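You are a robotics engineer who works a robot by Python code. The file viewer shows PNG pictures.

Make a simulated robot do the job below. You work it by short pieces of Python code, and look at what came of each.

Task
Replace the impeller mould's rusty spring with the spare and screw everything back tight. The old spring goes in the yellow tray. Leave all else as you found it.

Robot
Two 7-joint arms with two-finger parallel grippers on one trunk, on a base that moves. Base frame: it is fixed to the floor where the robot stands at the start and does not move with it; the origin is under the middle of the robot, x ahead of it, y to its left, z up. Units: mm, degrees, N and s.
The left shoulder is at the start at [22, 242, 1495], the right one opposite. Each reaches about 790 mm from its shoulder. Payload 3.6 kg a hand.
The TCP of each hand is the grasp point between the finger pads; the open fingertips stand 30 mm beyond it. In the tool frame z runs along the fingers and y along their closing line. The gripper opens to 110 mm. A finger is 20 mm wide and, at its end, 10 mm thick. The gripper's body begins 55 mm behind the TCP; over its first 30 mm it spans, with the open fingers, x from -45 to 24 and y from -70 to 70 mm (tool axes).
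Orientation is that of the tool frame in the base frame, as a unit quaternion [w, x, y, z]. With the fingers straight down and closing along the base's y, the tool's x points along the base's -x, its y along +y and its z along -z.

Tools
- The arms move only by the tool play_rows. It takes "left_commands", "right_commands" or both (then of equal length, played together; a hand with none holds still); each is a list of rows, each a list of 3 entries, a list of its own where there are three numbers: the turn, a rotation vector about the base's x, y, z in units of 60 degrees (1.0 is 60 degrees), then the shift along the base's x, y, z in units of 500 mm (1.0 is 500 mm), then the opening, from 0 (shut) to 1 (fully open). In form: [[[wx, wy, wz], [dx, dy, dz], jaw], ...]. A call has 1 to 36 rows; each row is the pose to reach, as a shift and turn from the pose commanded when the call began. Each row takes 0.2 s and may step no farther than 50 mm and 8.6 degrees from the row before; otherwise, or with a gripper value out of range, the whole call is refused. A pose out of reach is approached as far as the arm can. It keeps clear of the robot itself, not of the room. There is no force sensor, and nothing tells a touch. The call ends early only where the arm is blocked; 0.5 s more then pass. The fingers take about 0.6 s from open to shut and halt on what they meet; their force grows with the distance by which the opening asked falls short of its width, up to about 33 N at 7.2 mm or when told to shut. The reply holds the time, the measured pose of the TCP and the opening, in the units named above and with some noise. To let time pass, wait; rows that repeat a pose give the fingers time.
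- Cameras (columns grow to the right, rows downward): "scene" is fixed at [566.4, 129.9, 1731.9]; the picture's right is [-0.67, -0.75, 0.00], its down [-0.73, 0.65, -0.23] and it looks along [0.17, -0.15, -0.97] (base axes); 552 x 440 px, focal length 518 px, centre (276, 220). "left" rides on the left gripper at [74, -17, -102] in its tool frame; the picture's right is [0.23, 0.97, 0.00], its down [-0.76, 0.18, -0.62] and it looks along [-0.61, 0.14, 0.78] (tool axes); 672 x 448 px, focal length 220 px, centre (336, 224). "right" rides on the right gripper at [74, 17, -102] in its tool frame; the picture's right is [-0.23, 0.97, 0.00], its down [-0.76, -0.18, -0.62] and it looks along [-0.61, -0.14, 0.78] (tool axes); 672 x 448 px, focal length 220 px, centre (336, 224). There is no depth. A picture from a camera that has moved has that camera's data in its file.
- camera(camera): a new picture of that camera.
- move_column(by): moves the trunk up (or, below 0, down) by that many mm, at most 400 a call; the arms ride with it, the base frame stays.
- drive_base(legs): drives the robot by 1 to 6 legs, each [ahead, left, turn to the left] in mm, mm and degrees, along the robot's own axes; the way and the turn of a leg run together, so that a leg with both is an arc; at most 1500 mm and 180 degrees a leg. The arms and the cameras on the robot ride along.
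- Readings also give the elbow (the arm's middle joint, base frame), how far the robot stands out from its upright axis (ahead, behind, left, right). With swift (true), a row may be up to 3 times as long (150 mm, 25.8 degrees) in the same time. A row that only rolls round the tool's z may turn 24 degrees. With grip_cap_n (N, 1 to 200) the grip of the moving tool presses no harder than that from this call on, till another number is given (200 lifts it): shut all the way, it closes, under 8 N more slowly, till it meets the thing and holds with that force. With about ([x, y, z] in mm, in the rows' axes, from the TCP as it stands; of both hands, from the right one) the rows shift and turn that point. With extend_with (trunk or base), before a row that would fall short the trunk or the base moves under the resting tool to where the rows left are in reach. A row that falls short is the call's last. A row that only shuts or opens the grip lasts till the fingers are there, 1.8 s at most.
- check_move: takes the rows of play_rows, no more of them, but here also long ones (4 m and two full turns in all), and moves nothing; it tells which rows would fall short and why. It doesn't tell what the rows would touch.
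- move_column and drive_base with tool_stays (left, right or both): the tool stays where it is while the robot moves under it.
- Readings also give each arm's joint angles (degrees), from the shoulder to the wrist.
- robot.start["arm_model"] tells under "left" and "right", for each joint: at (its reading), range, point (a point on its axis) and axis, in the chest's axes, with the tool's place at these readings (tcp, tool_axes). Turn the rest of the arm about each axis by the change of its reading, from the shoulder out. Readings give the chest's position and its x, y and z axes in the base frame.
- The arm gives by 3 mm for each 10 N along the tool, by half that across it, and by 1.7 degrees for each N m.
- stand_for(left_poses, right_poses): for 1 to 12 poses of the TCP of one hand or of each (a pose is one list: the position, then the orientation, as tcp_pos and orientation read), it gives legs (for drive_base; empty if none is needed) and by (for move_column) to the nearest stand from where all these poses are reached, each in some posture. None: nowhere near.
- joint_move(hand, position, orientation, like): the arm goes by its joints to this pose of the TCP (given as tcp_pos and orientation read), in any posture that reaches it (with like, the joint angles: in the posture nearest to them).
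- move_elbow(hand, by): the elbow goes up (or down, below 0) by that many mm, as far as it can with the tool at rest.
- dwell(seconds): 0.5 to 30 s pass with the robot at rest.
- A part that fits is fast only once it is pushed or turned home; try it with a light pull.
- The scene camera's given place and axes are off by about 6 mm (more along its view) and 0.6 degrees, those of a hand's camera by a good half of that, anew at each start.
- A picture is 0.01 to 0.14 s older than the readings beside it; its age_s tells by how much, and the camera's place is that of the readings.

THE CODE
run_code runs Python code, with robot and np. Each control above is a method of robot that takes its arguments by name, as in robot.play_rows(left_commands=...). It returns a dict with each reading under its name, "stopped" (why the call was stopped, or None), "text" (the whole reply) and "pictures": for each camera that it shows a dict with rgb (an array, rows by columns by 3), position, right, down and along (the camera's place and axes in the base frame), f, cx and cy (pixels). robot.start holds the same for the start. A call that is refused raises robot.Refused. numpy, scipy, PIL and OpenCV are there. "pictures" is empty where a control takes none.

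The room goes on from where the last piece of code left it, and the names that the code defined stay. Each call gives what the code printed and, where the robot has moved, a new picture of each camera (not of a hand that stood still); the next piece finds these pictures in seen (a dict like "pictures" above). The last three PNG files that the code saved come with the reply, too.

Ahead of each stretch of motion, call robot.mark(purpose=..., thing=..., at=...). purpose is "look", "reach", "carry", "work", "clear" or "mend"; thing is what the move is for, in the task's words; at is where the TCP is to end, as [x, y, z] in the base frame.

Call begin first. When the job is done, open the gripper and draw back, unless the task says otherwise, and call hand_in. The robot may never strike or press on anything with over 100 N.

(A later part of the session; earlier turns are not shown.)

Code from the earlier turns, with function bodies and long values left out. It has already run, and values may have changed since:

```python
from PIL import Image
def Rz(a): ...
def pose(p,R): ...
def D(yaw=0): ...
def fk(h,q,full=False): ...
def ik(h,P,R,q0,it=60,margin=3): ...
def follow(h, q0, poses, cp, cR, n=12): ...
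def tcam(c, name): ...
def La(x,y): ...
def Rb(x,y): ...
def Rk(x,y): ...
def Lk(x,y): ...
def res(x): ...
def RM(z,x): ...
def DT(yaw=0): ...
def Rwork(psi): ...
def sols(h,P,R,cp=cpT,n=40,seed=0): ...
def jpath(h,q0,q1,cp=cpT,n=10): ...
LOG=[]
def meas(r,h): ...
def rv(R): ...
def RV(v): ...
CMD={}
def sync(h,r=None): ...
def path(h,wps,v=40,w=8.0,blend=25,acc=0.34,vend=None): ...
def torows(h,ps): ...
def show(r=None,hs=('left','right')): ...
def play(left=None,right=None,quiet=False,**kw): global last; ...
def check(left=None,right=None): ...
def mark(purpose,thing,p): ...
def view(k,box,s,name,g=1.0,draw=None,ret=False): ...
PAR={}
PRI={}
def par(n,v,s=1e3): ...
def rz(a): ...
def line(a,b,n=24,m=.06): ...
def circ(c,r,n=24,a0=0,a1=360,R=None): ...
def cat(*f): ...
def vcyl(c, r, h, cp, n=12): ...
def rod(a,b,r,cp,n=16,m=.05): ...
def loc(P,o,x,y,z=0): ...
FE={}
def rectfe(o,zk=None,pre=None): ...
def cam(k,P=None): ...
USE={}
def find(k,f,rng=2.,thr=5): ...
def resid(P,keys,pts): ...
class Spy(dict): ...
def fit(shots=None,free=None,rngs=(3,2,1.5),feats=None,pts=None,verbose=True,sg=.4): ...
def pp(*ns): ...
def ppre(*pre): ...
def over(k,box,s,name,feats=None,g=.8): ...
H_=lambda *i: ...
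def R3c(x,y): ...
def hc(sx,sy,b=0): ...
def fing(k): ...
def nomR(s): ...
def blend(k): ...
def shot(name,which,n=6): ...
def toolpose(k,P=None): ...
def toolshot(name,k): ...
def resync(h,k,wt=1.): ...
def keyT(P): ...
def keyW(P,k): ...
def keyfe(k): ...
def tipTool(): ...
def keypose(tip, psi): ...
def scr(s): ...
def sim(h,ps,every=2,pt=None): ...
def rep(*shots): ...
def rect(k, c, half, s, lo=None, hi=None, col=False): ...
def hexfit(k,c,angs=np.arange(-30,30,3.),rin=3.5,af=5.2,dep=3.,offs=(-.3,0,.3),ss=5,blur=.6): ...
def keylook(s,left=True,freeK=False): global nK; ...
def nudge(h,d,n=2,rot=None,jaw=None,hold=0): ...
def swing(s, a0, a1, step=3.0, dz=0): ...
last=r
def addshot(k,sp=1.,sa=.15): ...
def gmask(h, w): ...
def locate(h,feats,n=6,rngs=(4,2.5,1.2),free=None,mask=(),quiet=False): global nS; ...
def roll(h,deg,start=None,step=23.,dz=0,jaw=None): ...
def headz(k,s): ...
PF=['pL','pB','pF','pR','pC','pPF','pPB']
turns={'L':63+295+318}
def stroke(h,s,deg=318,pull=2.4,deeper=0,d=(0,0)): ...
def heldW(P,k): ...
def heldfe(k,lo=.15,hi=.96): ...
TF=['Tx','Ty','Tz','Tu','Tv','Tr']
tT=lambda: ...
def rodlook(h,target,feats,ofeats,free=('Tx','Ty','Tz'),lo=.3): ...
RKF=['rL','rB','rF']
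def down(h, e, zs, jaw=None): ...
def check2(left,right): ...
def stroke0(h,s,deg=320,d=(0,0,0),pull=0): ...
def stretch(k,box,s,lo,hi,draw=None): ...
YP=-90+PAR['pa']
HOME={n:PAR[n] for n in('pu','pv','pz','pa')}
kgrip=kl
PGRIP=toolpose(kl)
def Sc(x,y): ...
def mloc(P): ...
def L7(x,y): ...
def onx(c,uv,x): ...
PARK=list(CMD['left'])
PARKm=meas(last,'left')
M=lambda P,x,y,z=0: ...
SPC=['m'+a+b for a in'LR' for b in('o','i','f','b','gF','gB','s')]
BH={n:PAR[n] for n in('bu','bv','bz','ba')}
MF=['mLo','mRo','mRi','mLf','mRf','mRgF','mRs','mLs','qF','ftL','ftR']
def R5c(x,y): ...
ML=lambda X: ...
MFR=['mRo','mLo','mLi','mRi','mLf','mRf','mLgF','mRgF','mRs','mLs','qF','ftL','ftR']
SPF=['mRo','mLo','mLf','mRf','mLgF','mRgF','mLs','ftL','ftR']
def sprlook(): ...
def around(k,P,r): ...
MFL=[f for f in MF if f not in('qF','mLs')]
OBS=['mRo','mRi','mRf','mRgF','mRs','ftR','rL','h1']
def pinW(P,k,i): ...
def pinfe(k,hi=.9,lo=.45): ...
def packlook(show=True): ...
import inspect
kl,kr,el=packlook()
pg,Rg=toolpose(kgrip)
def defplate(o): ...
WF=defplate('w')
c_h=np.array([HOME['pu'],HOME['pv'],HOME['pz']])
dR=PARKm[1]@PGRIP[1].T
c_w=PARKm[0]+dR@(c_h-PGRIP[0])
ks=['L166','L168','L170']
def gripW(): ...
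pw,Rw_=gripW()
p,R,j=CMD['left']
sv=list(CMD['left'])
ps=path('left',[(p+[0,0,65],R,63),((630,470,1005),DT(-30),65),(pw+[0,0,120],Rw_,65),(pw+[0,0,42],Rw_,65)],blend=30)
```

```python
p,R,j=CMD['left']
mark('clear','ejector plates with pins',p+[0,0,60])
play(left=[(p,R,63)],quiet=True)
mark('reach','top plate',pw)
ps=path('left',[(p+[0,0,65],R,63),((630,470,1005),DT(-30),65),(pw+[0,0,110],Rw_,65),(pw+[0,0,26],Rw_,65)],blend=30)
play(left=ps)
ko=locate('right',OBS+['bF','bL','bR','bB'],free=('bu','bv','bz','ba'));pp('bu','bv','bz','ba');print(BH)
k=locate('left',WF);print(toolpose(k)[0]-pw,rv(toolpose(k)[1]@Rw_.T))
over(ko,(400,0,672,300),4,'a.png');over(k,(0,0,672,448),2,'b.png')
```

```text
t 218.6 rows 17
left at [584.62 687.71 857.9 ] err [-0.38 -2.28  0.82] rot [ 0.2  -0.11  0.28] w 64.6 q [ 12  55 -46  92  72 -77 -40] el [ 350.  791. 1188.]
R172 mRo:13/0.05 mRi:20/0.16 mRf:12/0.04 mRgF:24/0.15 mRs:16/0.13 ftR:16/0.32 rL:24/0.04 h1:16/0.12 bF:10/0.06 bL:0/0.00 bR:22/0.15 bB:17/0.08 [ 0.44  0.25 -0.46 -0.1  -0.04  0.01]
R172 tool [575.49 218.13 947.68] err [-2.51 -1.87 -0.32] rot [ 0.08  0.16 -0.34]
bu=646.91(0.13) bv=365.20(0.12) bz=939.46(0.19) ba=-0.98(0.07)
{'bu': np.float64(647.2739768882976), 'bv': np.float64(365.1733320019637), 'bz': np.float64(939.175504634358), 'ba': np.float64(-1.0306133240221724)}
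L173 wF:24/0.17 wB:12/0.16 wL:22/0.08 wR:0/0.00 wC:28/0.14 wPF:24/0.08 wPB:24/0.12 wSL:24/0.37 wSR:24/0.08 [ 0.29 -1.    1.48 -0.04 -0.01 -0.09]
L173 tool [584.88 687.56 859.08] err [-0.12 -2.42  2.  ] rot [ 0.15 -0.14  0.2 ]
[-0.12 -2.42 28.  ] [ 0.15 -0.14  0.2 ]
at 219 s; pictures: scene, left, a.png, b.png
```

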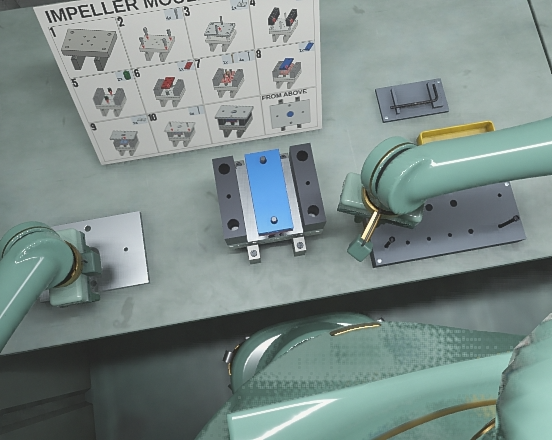

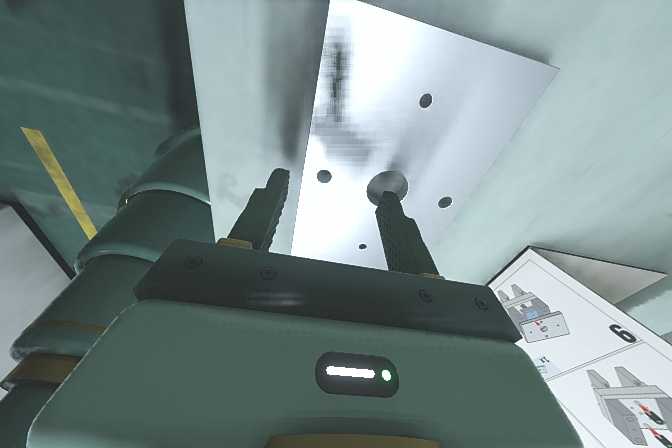

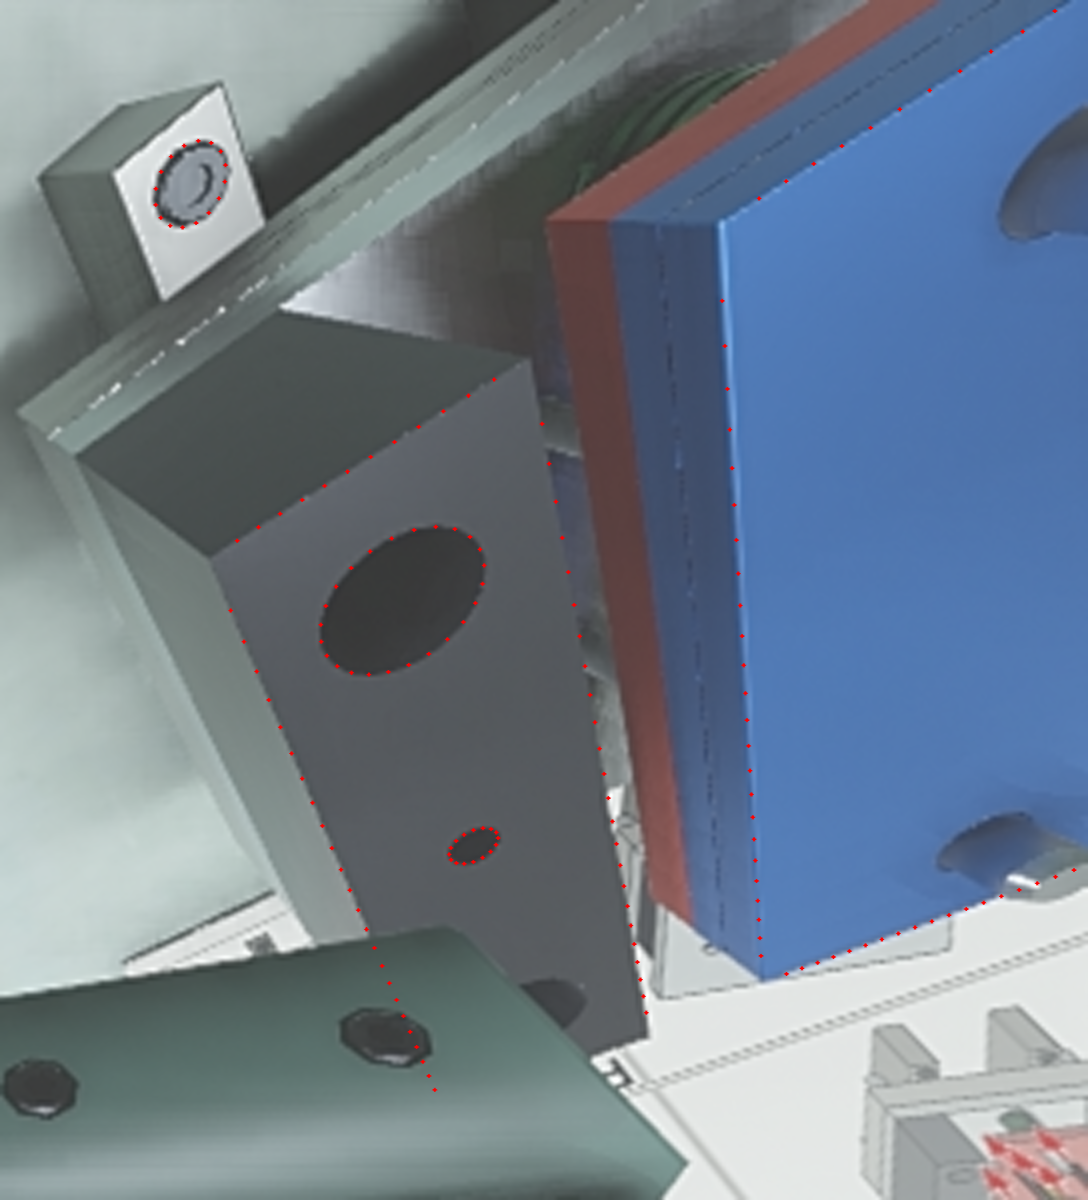

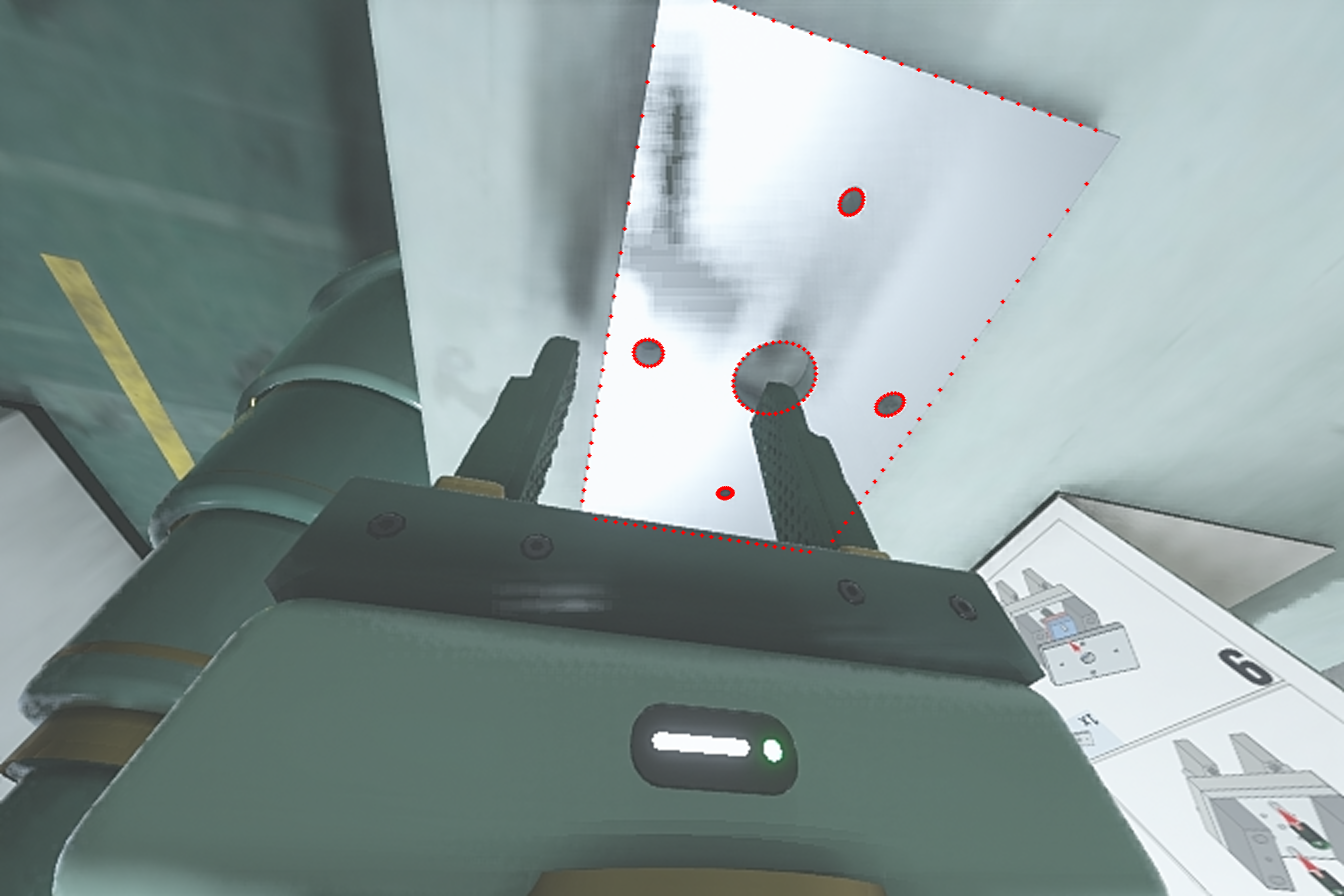

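```python
e=toolpose(k)[0]-pw
ps=down('left',e,(22,14,7,2.5,.8))
play(left=ps)
k=locate('left',WF);print(toolpose(k)[0]-pw,rv(toolpose(k)[1]@Rw_.T))
over(k,(250,100,480,300),5,'b.png')
```

```text
t 219.8 rows 5
left at [584.82 690.64 830.3 ] err [-0.3  -1.76  0.43] rot [ 0.24 -0.27  0.28] w 64.7 q [ 12  52 -46  86  69 -73 -44] el [ 357.  773. 1171.]
L174 wF:19/0.15 wB:4/0.22 wL:21/0.10 wR:0/0.00 wC:16/0.22 wPF:24/0.08 wPB:24/0.20 wSL:21/0.46 wSR:0/0.00 [ 0.23 -0.89  0.93 -0.27  0.2  -0.09]
L174 tool [584.82 690.36 831.45] err [-0.31 -2.05  1.57] rot [-0.04  0.02  0.25]
[-0.18  0.37  0.37] [-0.04  0.02  0.25]
at 220 s; pictures: scene, left, b.png
```

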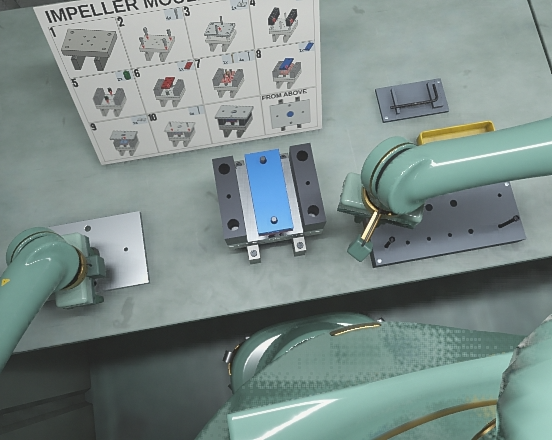

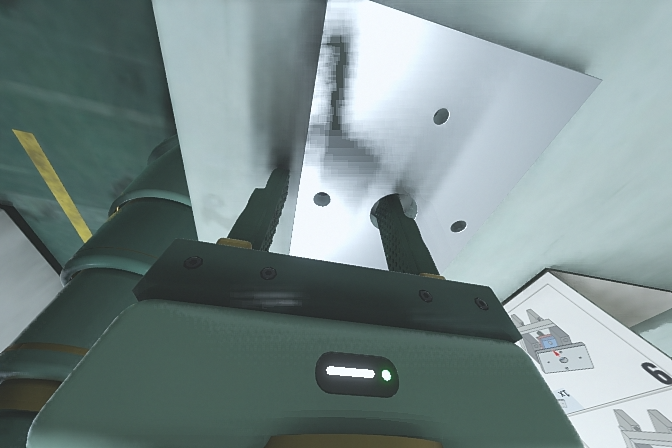

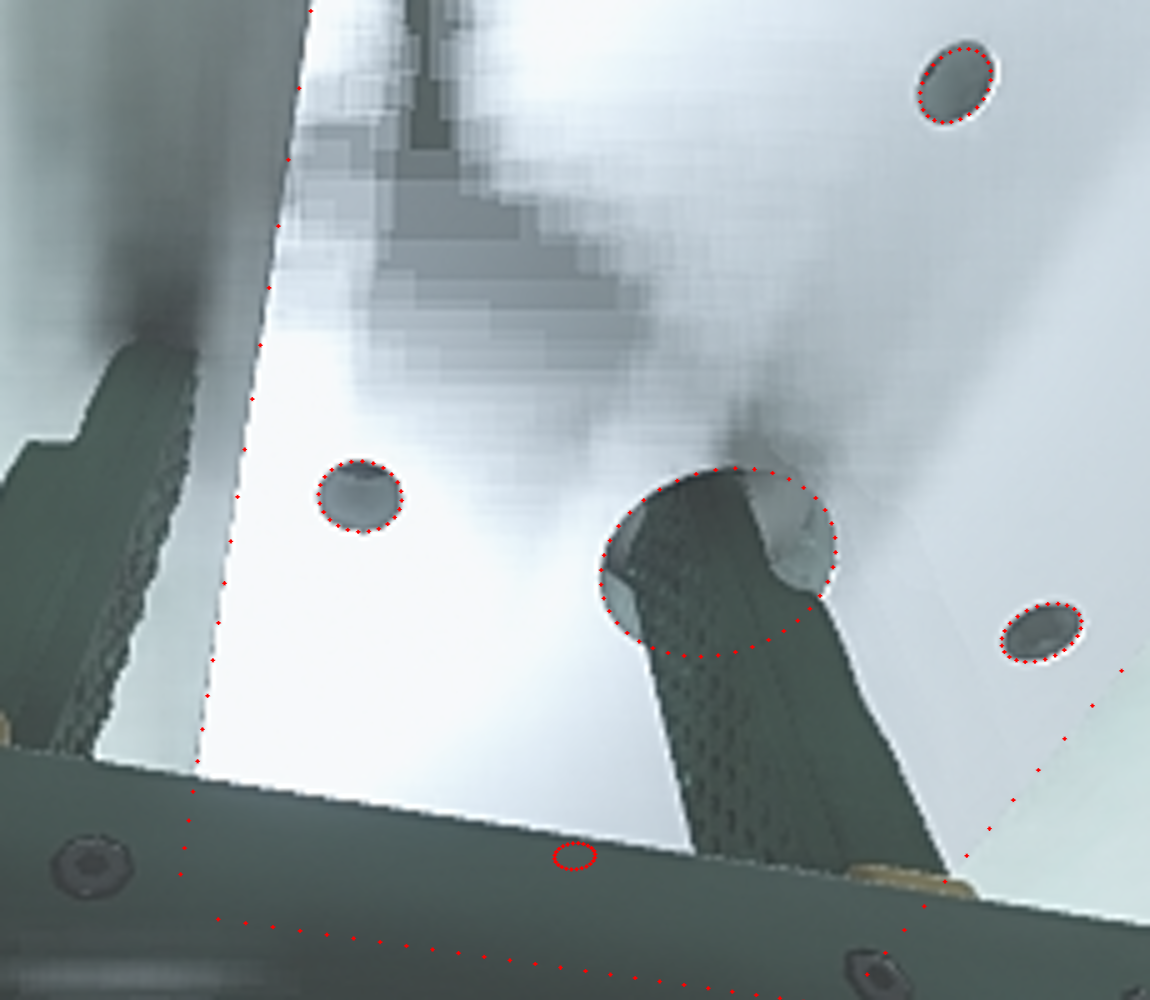

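```python
p,R,j=CMD['left']
play(left=[(p,R,0)])
assert 48<last['left_width']<52
kg2=locate('left',['wF','wL','wPF','wPB','wSL','wB']);print(toolpose(kg2)[0]-pw,rv(toolpose(kg2)[1]@Rw_.T))
mark('carry','top plate',PGRIP[0])
tg=PGRIP[0]+[.5,1,20]
ps=path('left',[(p+[0,0,40],R,0),((590,655,985),R,0),((600,520,1012),DT(YP),0),(tg+[0,0,16],DT(YP),0),(tg,DT(YP),0)],v=32,blend=30,acc=.25)
for q in ps:print(q[0].round(0),end=' ')
play(left=ps)
shot('tR2','right');shot('tL2','left')
view('tR2',(336,0,672,300),3,'a.png',.7)
```

```text
t 220.9 rows 1
left at [584.82 690.64 830.2 ] err [-0.3  -1.76  0.33] rot [0.   0.   0.28] w 49.8 q [ 13  52 -46  86  69 -73 -44] el [ 357.  773. 1171.]
L175 wF:14/0.14 wL:21/0.08 wPF:24/0.10 wPB:24/0.18 wSL:20/0.42 wB:4/0.19 [ 1.09 -0.2   1.51 -0.2   0.19 -0.16]
L175 tool [584.92 690.39 831.22] err [-0.2  -2.01  1.35] rot [-0.23  0.2   0.14]
[-0.08  0.41  0.14] [-0.23  0.2   0.14]
[585. 692. 838.] [585. 692. 853.] [586. 689. 876.] [587. 681. 906.] [588. 671. 936.] [589. 661. 965.] [591. 642. 985.] [593. 614. 993.] [595. 583. 999.] [ 598.  553. 1005.] [ 600.  522. 1010.] [ 601.  491. 1011.] [ 603.  460. 1011.] [ 604.  428. 1010.] [ 605.  397. 1009.] [ 606.  378. 1005.] [606. 370. 997.] [606. 366. 993.] t 225.0 rows 18
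left at [606.2  365.61 992.9 ] err [-0.23 -0.51  0.3 ] rot [-0.26  0.01 -0.03] w 49.8 q [  40   20  -67  107   89 -128   25] el [ 491.  627. 1142.]
at 225 s; pictures: scene, left, a.png
```

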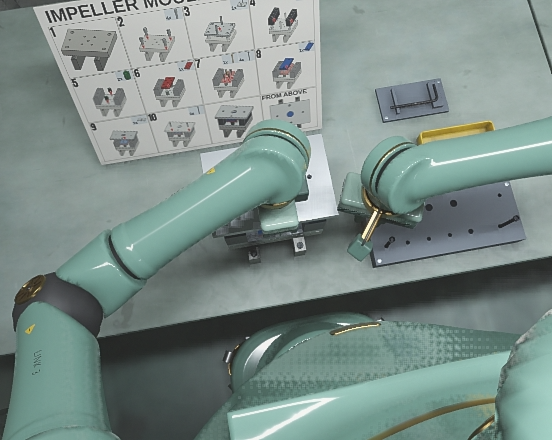

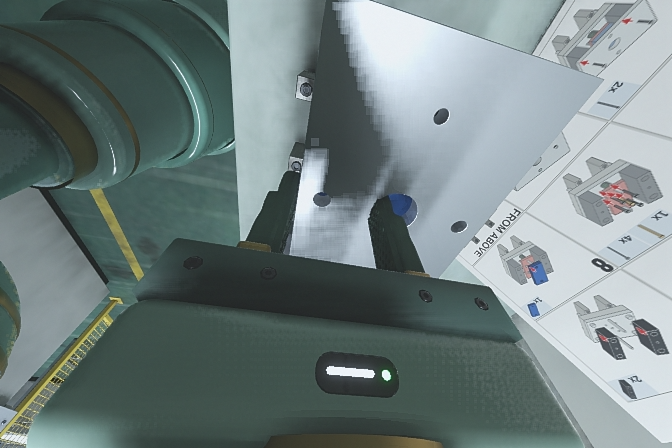

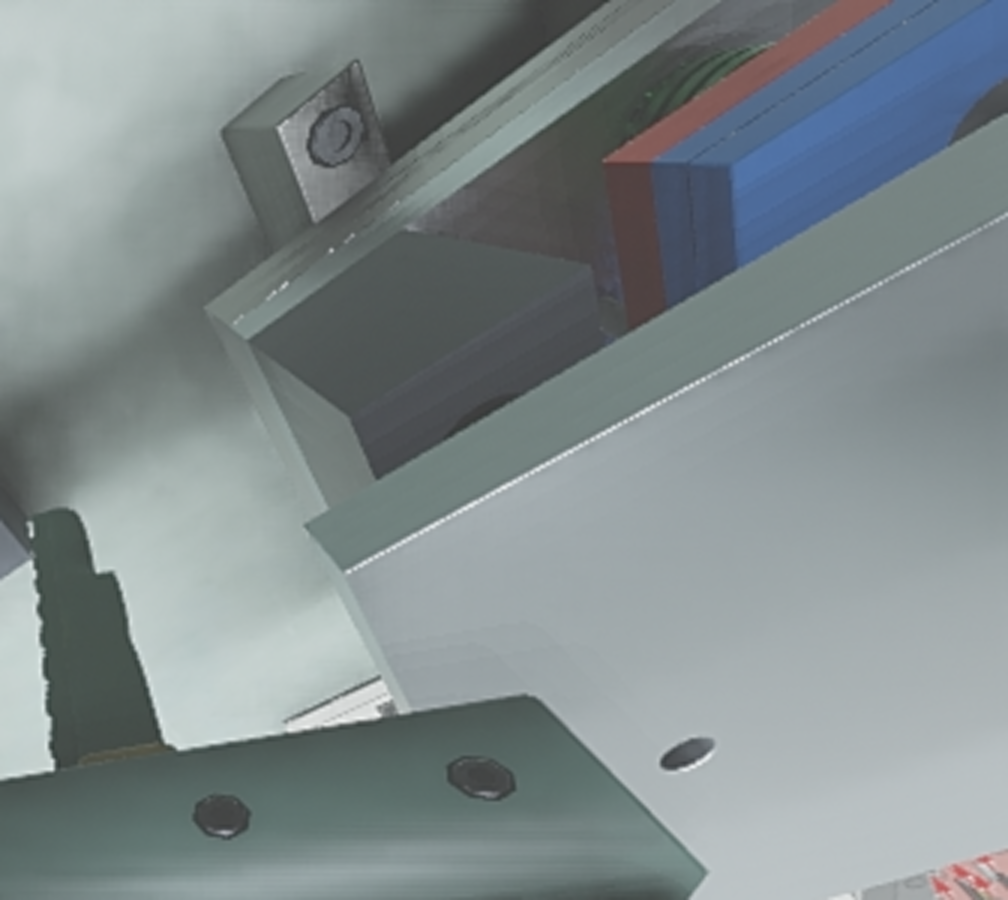

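```python
WPARK={k:PAR[k] for k in('wu','wv','wz','wa')}
def RW(P): return RV([P['wx'],P['wy'],0])@Rz(P['wa'])
def Wp(P,x,y,z=0): return np.array([P['wu'],P['wv'],P['wz']])+RW(P)@[x,y,z]
for nm,s0,s1 in (('F',(-1,-1),(-1,1)),('B',(1,-1),(1,1)),('L',(-1,1),(1,1)),('R',(-1,-1),(1,-1))):
    FE['w'+nm]=lambda P,cp,s0=s0,s1=s1:line(Wp(P,s0[0]*P['pA'],s0[1]*P['pB']),Wp(P,s1[0]*P['pA'],s1[1]*P['pB']),36,.03)
    FE['wb'+nm]=lambda P,cp,s0=s0,s1=s1:line(Wp(P,s0[0]*P['pA'],s0[1]*P['pB'],-P['pth']),Wp(P,s1[0]*P['pA'],s1[1]*P['pB'],-P['pth']),36,.03)
FE['wPF']=lambda P,cp:circ(Wp(P,-P['ppost'],0),P['ppr'],R=RW(P))
FE['wPB']=lambda P,cp:circ(Wp(P,P['ppost'],0),P['ppr'],R=RW(P))
FE['wSL']=lambda P,cp:circ(Wp(P,0,63),3.6,R=RW(P))
FE['wSR']=lambda P,cp:circ(Wp(P,0,-63),3.6,R=RW(P))
FE['wC']=lambda P,cp:circ(Wp(P,0,0),P['pr'],40,R=RW(P))
WP=('wu','wv','wz','wa','wx','wy')
def platelook(dz=None):
    kl=locate('left',['ftL'],quiet=True,rngs=(3,));kr=locate('right',['mRf','ftR','rL','h1'],quiet=True)
    for i in range(6):PAR['%s.%d'%(kl,i)]=0
    p,R=toolpose(kl);pg,Rg=toolpose(kg2);dR=R@Rg.T
    c=p+dR@(np.array([WPARK['wu'],WPARK['wv'],WPARK['wz']])-pg);r=rv(dR)
    for n,v,s in zip(WP,(c[0],c[1],c[2],WPARK['wa']+r[2],r[0],r[1]),(2,2,2,.5,.5,.5)):par(n,v,s)
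    USE[kl]=['wF','wL','wB','wPF','wPB','wSL'];USE[kr]+=['wF','wbF','wR','wbR','wSR']
    fit(shots=[kl,kr],free=lambda n:n in WP or n.startswith((kl+'.',kr+'.')),rngs=(5,3,2,1.2),sg=.25);pp(*WP)
    e=Wp(PAR,0,0)-c_h;print('plate-home',e,'yaw',PAR['wa']-HOME['pa'],'cmd',CMD['left'][0]-PGRIP[0])
    Image.fromarray(np.hstack([over(kr,(336,0,672,336),3,None,None,.7),over(kl,(270,0,606,336),3,None,USE[kl]+['ftL','ftR'],.7)])).save('a.png')
    return kl,kr,e
kl,kr,e=platelook()
```

```text
L176 wF:20/0.24 wL:31/0.42 wB:26/0.16 wPF:23/0.24 wPB:24/0.11 wSL:23/0.17 [ 0.14 -0.1   0.76  0.01  0.05 -0.15]
R177 mRf:0/0.00 ftR:15/0.21 rL:24/0.05 h1:16/0.09 wF:11/0.05 wbF:13/0.07 wR:7/0.06 wbR:9/0.09 wSR:24/0.24 [ 0.44 -0.12 -0.1   0.01 -0.06  0.  ]
wu=646.69(0.28) wv=364.88(0.24) wz=975.76(0.30) wa=-1.11(0.07) wx=-0.08(0.10) wy=-0.20(0.11)
plate-home [-0.2  -0.18 20.07] yaw -0.1295238595497974 cmd [ 0.5  1.  20. ]
at 225 s; pictures: none, as the robot has not moved
```

```python
Image.fromarray(np.hstack([over(kr,(336,0,672,336),3,None,None,.7),over(kl,(270,0,606,336),3,None,USE[kl]+['ftL','ftR'],.7)])).save('c.png')
import os;print(os.getcwd())
```

```text
/workdir/runs/start0
at 225 s; pictures: none, as the robot has not moved
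```

View /workdir/runs/start0/c.png

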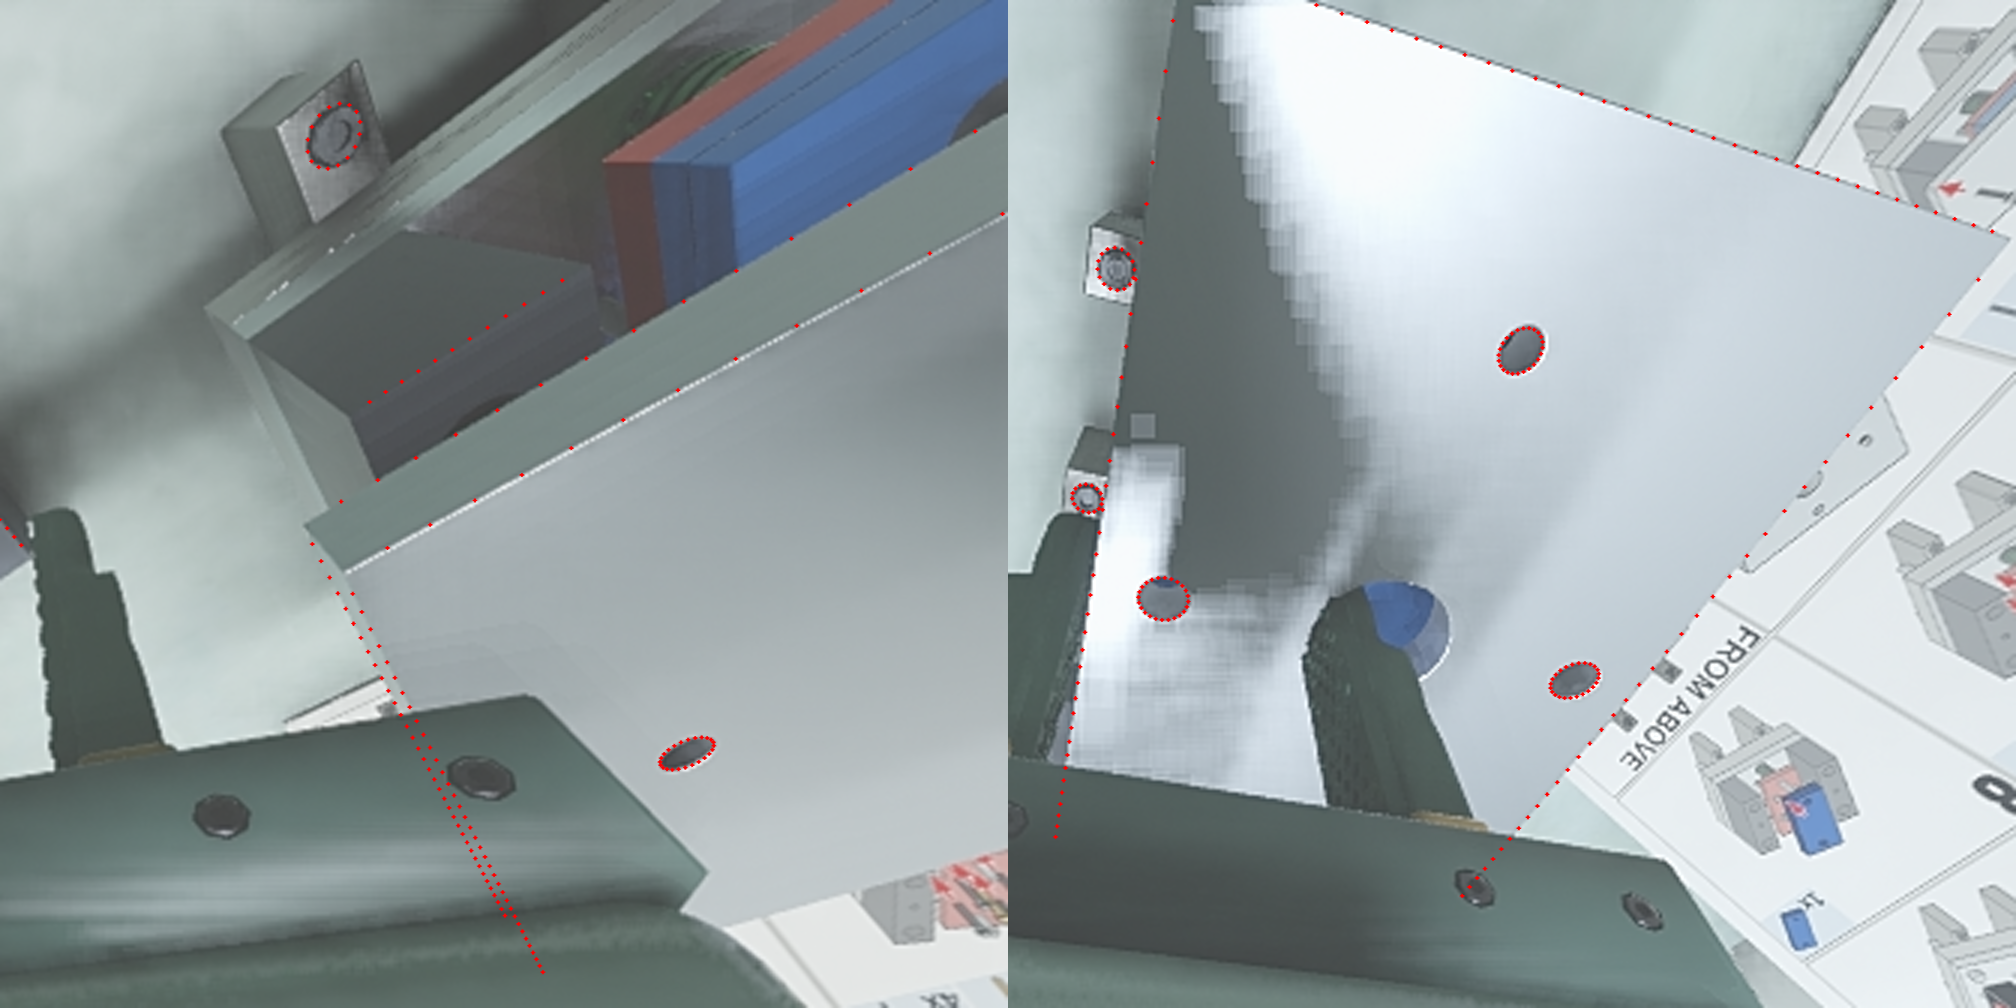

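```python
play(left=down('left',[-.35,-.2,e[2]],(17,13,10,7.5,5.5,4)))
kl,kr,e=platelook()
```

```text
t 226.4 rows 6
left at [606.13 363.81 977.4 ] err [-0.65 -2.51  0.88] rot [ 0.24 -0.27  0.02] w 49.8 q [  38   19  -67  105   85 -125   22] el [ 485.  627. 1134.]
L178 wF:19/0.21 wL:31/0.50 wB:26/0.10 wPF:19/0.20 wPB:24/0.18 wSL:23/0.18 [-0.12  0.44  0.88  0.04  0.02 -0.08]
R179 mRf:7/0.05 ftR:15/0.22 rL:24/0.05 h1:16/0.13 wF:14/0.10 wbF:16/0.07 wR:8/0.06 wbR:11/0.06 wSR:24/0.20 [-0.08  0.2  -0.34 -0.07 -0.17 -0.01]
wu=647.03(0.19) wv=365.00(0.21) wz=961.11(0.31) wa=-1.03(0.07) wx=0.34(0.11) wy=-0.56(0.10)
plate-home [ 0.14 -0.06  5.43] yaw -0.050681191165706574 cmd [0.85 1.2  3.93]
at 226 s; pictures: scene, left
```

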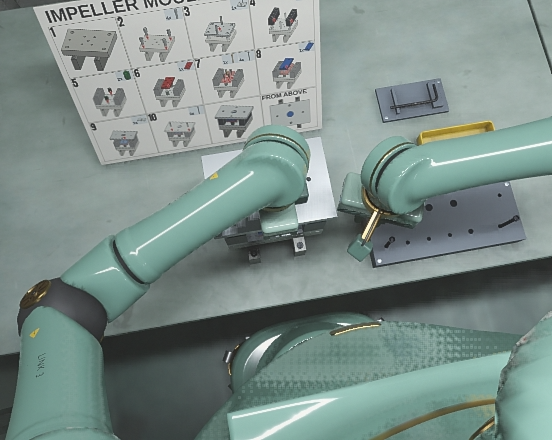

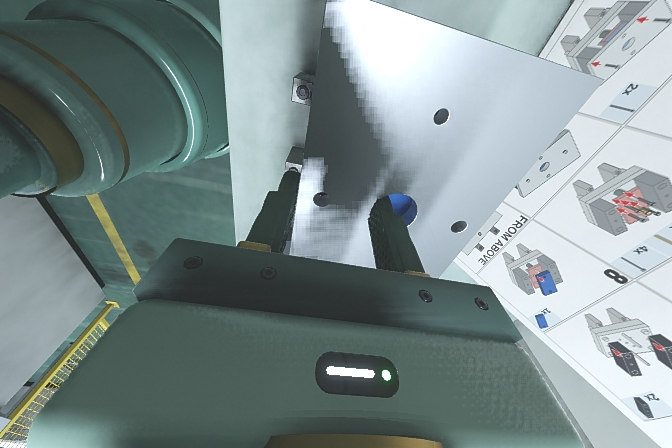

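```python
pp('qz','qr','qx')
ims=[]
for k_ in('L176',kl):
    ims.append(np.hstack([view(k_,around(k_,Wp(PAR,x,0) if k_==kl else Wp(PAR,x,0,14.6),16),14,None,.7) for x in(-50,50)]+[over(k_,around(k_,Wp(PAR,x,0) if k_==kl else Wp(PAR,x,0,14.6),16),14,None,['qF','qB'],.7) for x in(-50,50)]))
Image.fromarray(np.vstack(ims)).save('a.png')
over(kr,(400,0,672,300),4,'b.png',USE[kr]+['qF'],.7)
for t,c,r in LOG[-3:]:print(t,r['left_tcp_pos'] if 'left_tcp_pos' in r else list(r))
```

```text
qz=8.06(0.12) qr=3.47(0.03) qx=50.15(0.07)
220.9 [859.5, 283.3, 830.2]
225.0 [707.9, -5.0, 992.9]
226.4 [706.9, -6.5, 977.4]
at 226 s; pictures: a.png, b.png
```

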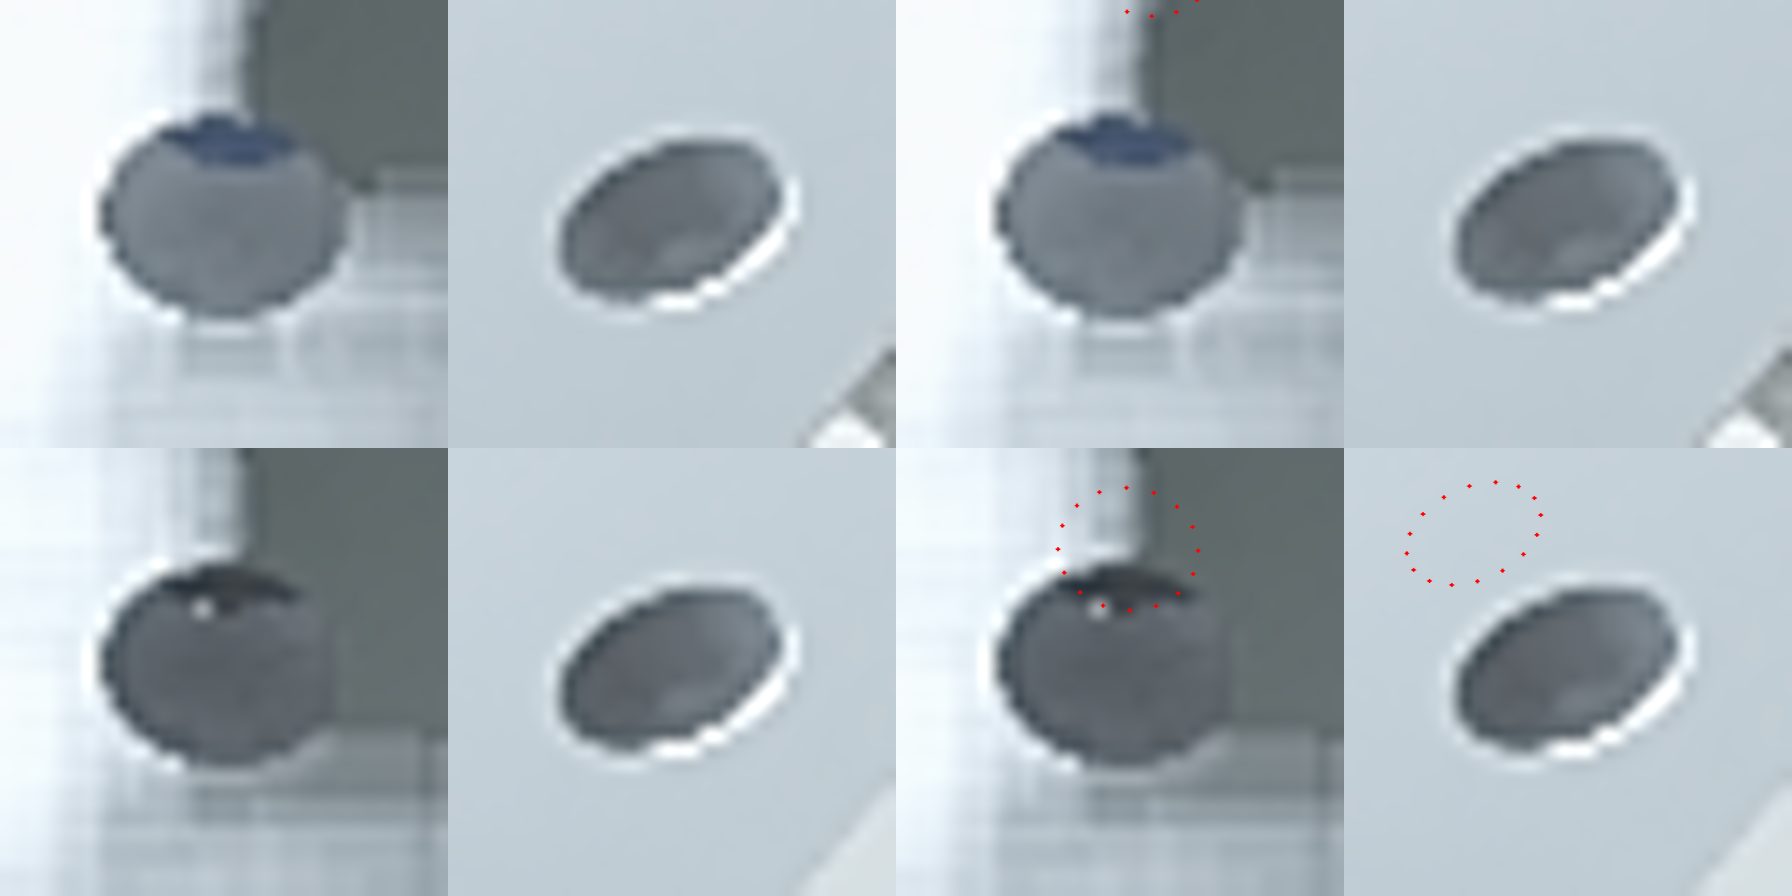

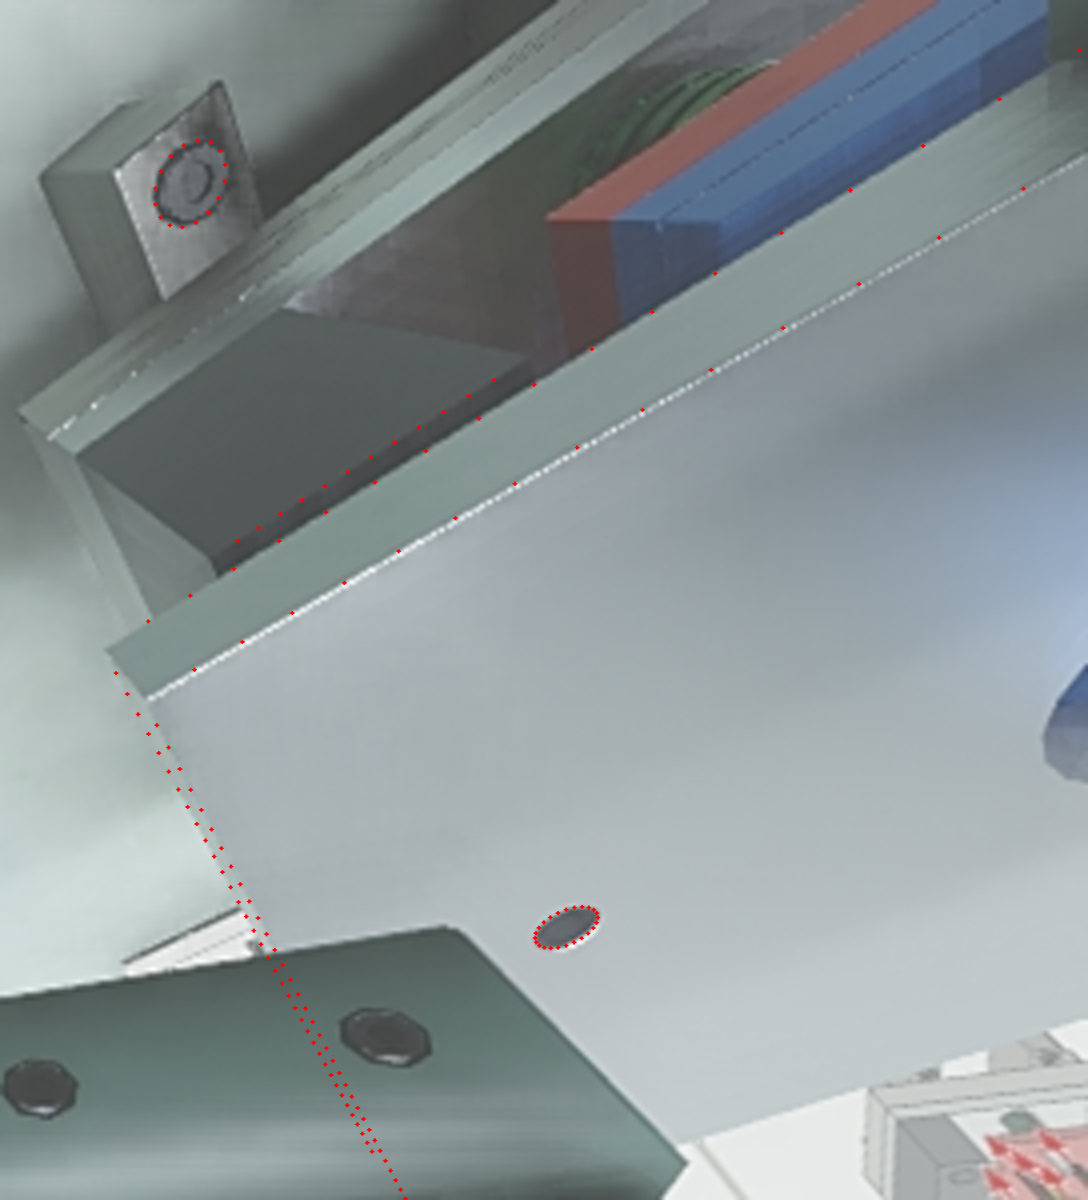

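```python
play(left=down('left',[0,0,e[2]],(4,2.5,1,0)))
def platelook2():
    r=platelook();im=Image.open('a.png');im.resize((im.width*9//10,im.height*9//10)).save('a.png');return r
kl,kr,e=platelook2()
```

```text
t 227.4 rows 4
left at [606.2  365.03 971.7 ] err [-0.58 -1.29  0.61] rot [ 0.2  -0.11  0.02] w 49.8 q [  38   19  -67  104   84 -124   21] el [ 482.  623. 1135.]
L180 wF:19/0.21 wL:31/0.47 wB:26/0.07 wPF:23/0.26 wPB:24/0.15 wSL:23/0.19 [-1.25  0.09  1.45 -0.06 -0.05 -0.08]
R181 mRf:12/0.09 ftR:15/0.36 rL:24/0.08 h1:16/0.13 wF:13/0.11 wbF:16/0.11 wR:1/0.14 wbR:11/0.13 wSR:24/0.21 [-0.53  0.57 -0.68 -0.16 -0.29 -0.03]
wu=646.72(0.19) wv=364.97(0.21) wz=956.37(0.31) wa=-1.07(0.08) wx=0.11(0.12) wy=-0.54(0.11)
plate-home [-0.17 -0.1   0.69] yaw -0.08462396953659934 cmd [ 0.85  1.2  -1.5 ]
at 227 s; pictures: scene, left, a.png
```

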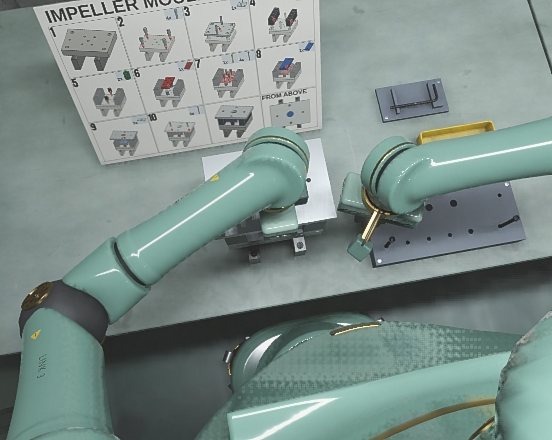

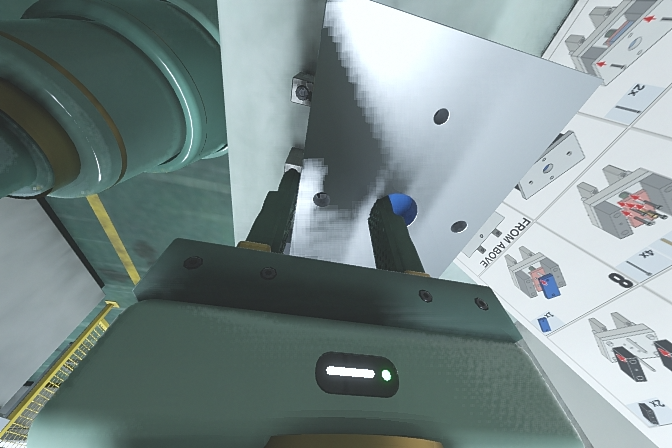

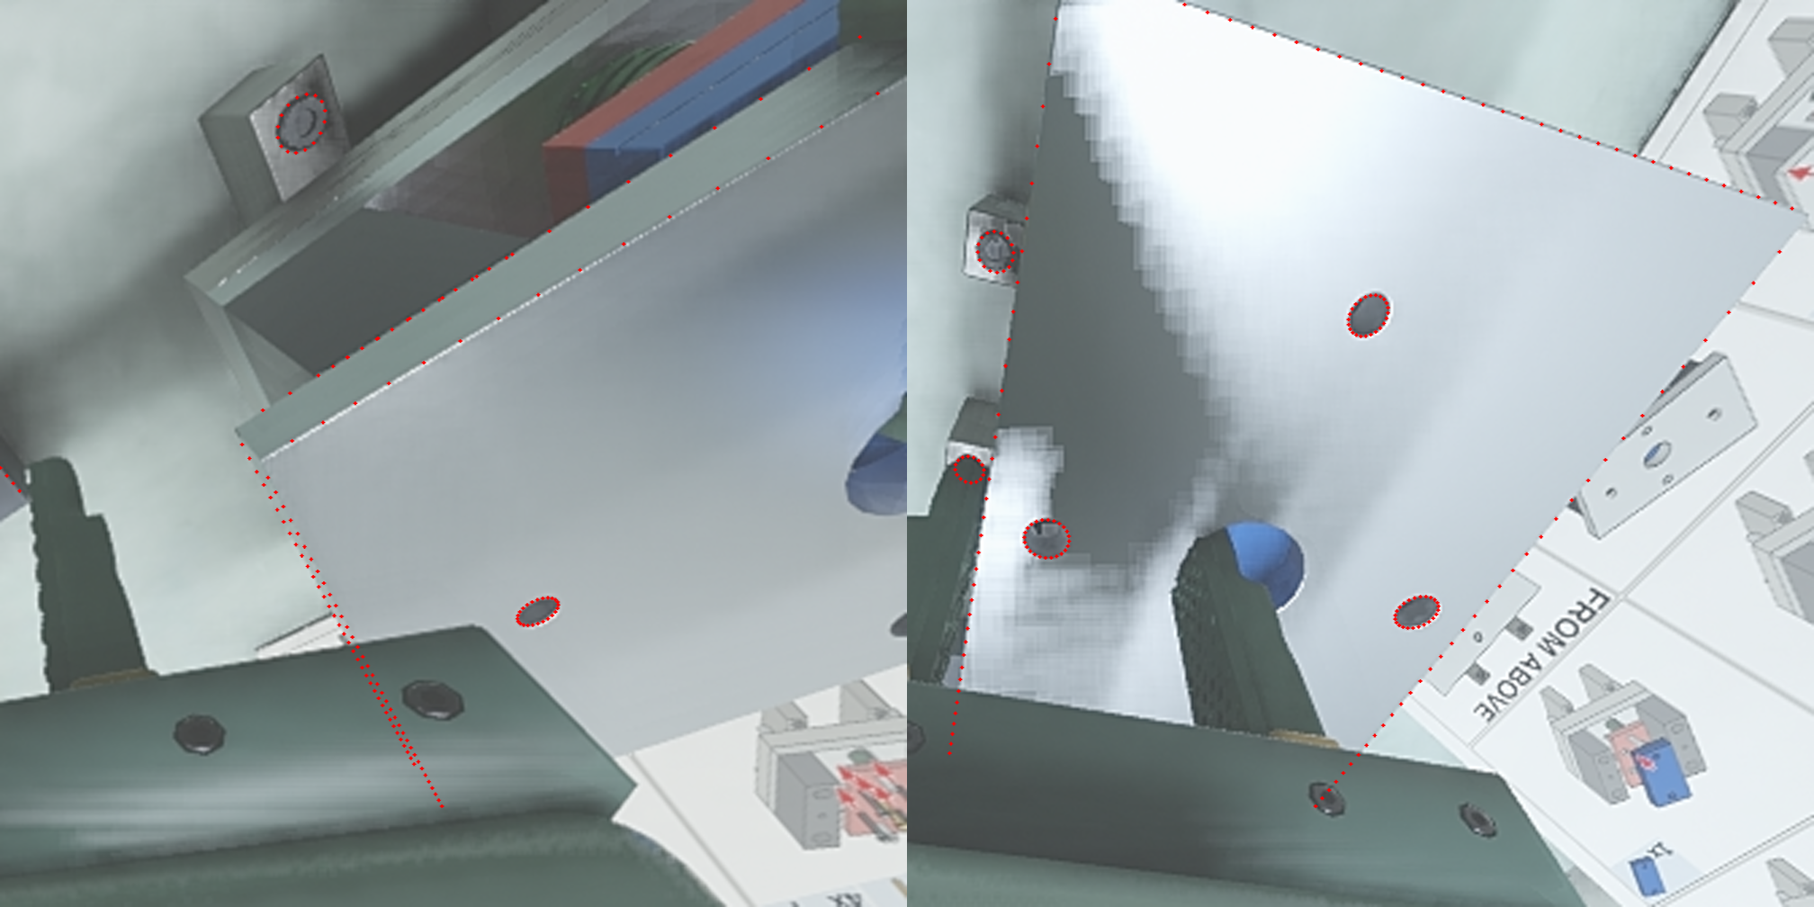

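```python
shot('S9','scene',8)
h0=np.array([PAR['h0u'],PAR['h0v'],PAR['rz']]);h5=np.array([PAR['h5u'],PAR['h5v'],PAR['rz']])
view(kr,(0,0,672,448),2,'a.png',.7,draw=[np.array([h0,h0+[0,0,66]]),np.array([h5,h5+[0,0,66]])])
Image.fromarray(np.hstack([view('S9',around('S9',h+[0,0,30],22),14,None,.6,draw=[np.array([h,h+[0,0,66]])]) for h in(h0,h5)])).save('b.png')
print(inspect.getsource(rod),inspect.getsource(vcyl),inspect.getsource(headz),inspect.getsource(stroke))
print(TF,turns)
for t,c,r in LOG:
    if 95<t<165:print(t,[(h,c[h][0].round(0),round(np.degrees(np.arctan2(-c[h][1][1,0],-c[h][1][0,0]))),c[h][2],round(r[h+'_joint angles'][6])) for h in c])
```

```text
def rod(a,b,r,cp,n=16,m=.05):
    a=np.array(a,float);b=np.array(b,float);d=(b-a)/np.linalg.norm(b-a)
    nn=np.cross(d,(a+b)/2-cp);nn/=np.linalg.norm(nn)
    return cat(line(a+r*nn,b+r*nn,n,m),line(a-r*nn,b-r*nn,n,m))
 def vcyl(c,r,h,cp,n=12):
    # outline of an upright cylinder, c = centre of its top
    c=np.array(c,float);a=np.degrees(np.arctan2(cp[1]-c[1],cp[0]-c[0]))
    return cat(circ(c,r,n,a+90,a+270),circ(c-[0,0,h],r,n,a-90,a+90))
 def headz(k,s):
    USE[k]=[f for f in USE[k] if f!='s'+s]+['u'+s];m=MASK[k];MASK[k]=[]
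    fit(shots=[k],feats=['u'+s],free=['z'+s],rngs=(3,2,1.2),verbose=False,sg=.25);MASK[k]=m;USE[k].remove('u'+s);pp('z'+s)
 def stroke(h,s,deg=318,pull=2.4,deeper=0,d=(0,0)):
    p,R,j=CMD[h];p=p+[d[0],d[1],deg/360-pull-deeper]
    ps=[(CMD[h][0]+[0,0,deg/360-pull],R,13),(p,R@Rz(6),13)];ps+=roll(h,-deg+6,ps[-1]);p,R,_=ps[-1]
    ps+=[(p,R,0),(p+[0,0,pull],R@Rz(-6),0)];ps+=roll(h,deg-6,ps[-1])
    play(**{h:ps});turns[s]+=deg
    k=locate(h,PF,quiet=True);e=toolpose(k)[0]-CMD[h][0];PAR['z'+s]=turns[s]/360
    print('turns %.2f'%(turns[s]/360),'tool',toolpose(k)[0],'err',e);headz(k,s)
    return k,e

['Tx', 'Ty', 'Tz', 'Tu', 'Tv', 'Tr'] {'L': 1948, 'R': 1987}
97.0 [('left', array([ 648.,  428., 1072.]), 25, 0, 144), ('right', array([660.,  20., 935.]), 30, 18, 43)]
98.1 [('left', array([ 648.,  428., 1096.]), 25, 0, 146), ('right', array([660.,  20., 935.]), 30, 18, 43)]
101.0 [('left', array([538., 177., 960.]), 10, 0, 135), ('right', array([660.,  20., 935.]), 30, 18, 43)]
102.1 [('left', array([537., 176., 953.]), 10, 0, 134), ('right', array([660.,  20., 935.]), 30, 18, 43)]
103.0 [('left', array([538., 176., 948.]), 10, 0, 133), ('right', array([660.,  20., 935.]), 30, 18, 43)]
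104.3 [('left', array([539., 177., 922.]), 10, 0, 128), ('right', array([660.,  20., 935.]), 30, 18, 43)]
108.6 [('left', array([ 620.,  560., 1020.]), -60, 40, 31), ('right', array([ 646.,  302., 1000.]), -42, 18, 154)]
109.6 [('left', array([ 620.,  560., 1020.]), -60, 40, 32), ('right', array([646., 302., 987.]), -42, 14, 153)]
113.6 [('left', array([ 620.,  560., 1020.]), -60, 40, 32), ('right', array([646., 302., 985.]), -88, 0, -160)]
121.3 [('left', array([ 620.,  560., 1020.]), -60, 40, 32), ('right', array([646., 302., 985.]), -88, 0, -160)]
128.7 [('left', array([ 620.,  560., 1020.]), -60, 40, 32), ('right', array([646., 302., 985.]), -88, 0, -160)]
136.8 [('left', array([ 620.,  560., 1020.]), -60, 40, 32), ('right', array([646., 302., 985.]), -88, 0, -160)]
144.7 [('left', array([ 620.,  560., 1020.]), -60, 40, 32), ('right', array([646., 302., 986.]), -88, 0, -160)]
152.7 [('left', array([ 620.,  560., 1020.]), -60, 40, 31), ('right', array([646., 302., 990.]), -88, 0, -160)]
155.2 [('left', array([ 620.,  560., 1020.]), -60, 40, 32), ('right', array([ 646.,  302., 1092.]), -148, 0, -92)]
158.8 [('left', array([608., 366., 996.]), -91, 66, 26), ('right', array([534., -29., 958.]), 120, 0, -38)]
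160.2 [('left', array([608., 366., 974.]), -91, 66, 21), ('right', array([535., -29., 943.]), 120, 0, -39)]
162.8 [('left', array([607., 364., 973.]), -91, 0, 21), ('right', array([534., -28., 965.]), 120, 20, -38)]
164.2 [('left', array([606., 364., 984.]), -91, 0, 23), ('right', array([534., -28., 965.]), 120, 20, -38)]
at 227 s; pictures: a.png, b.png
```

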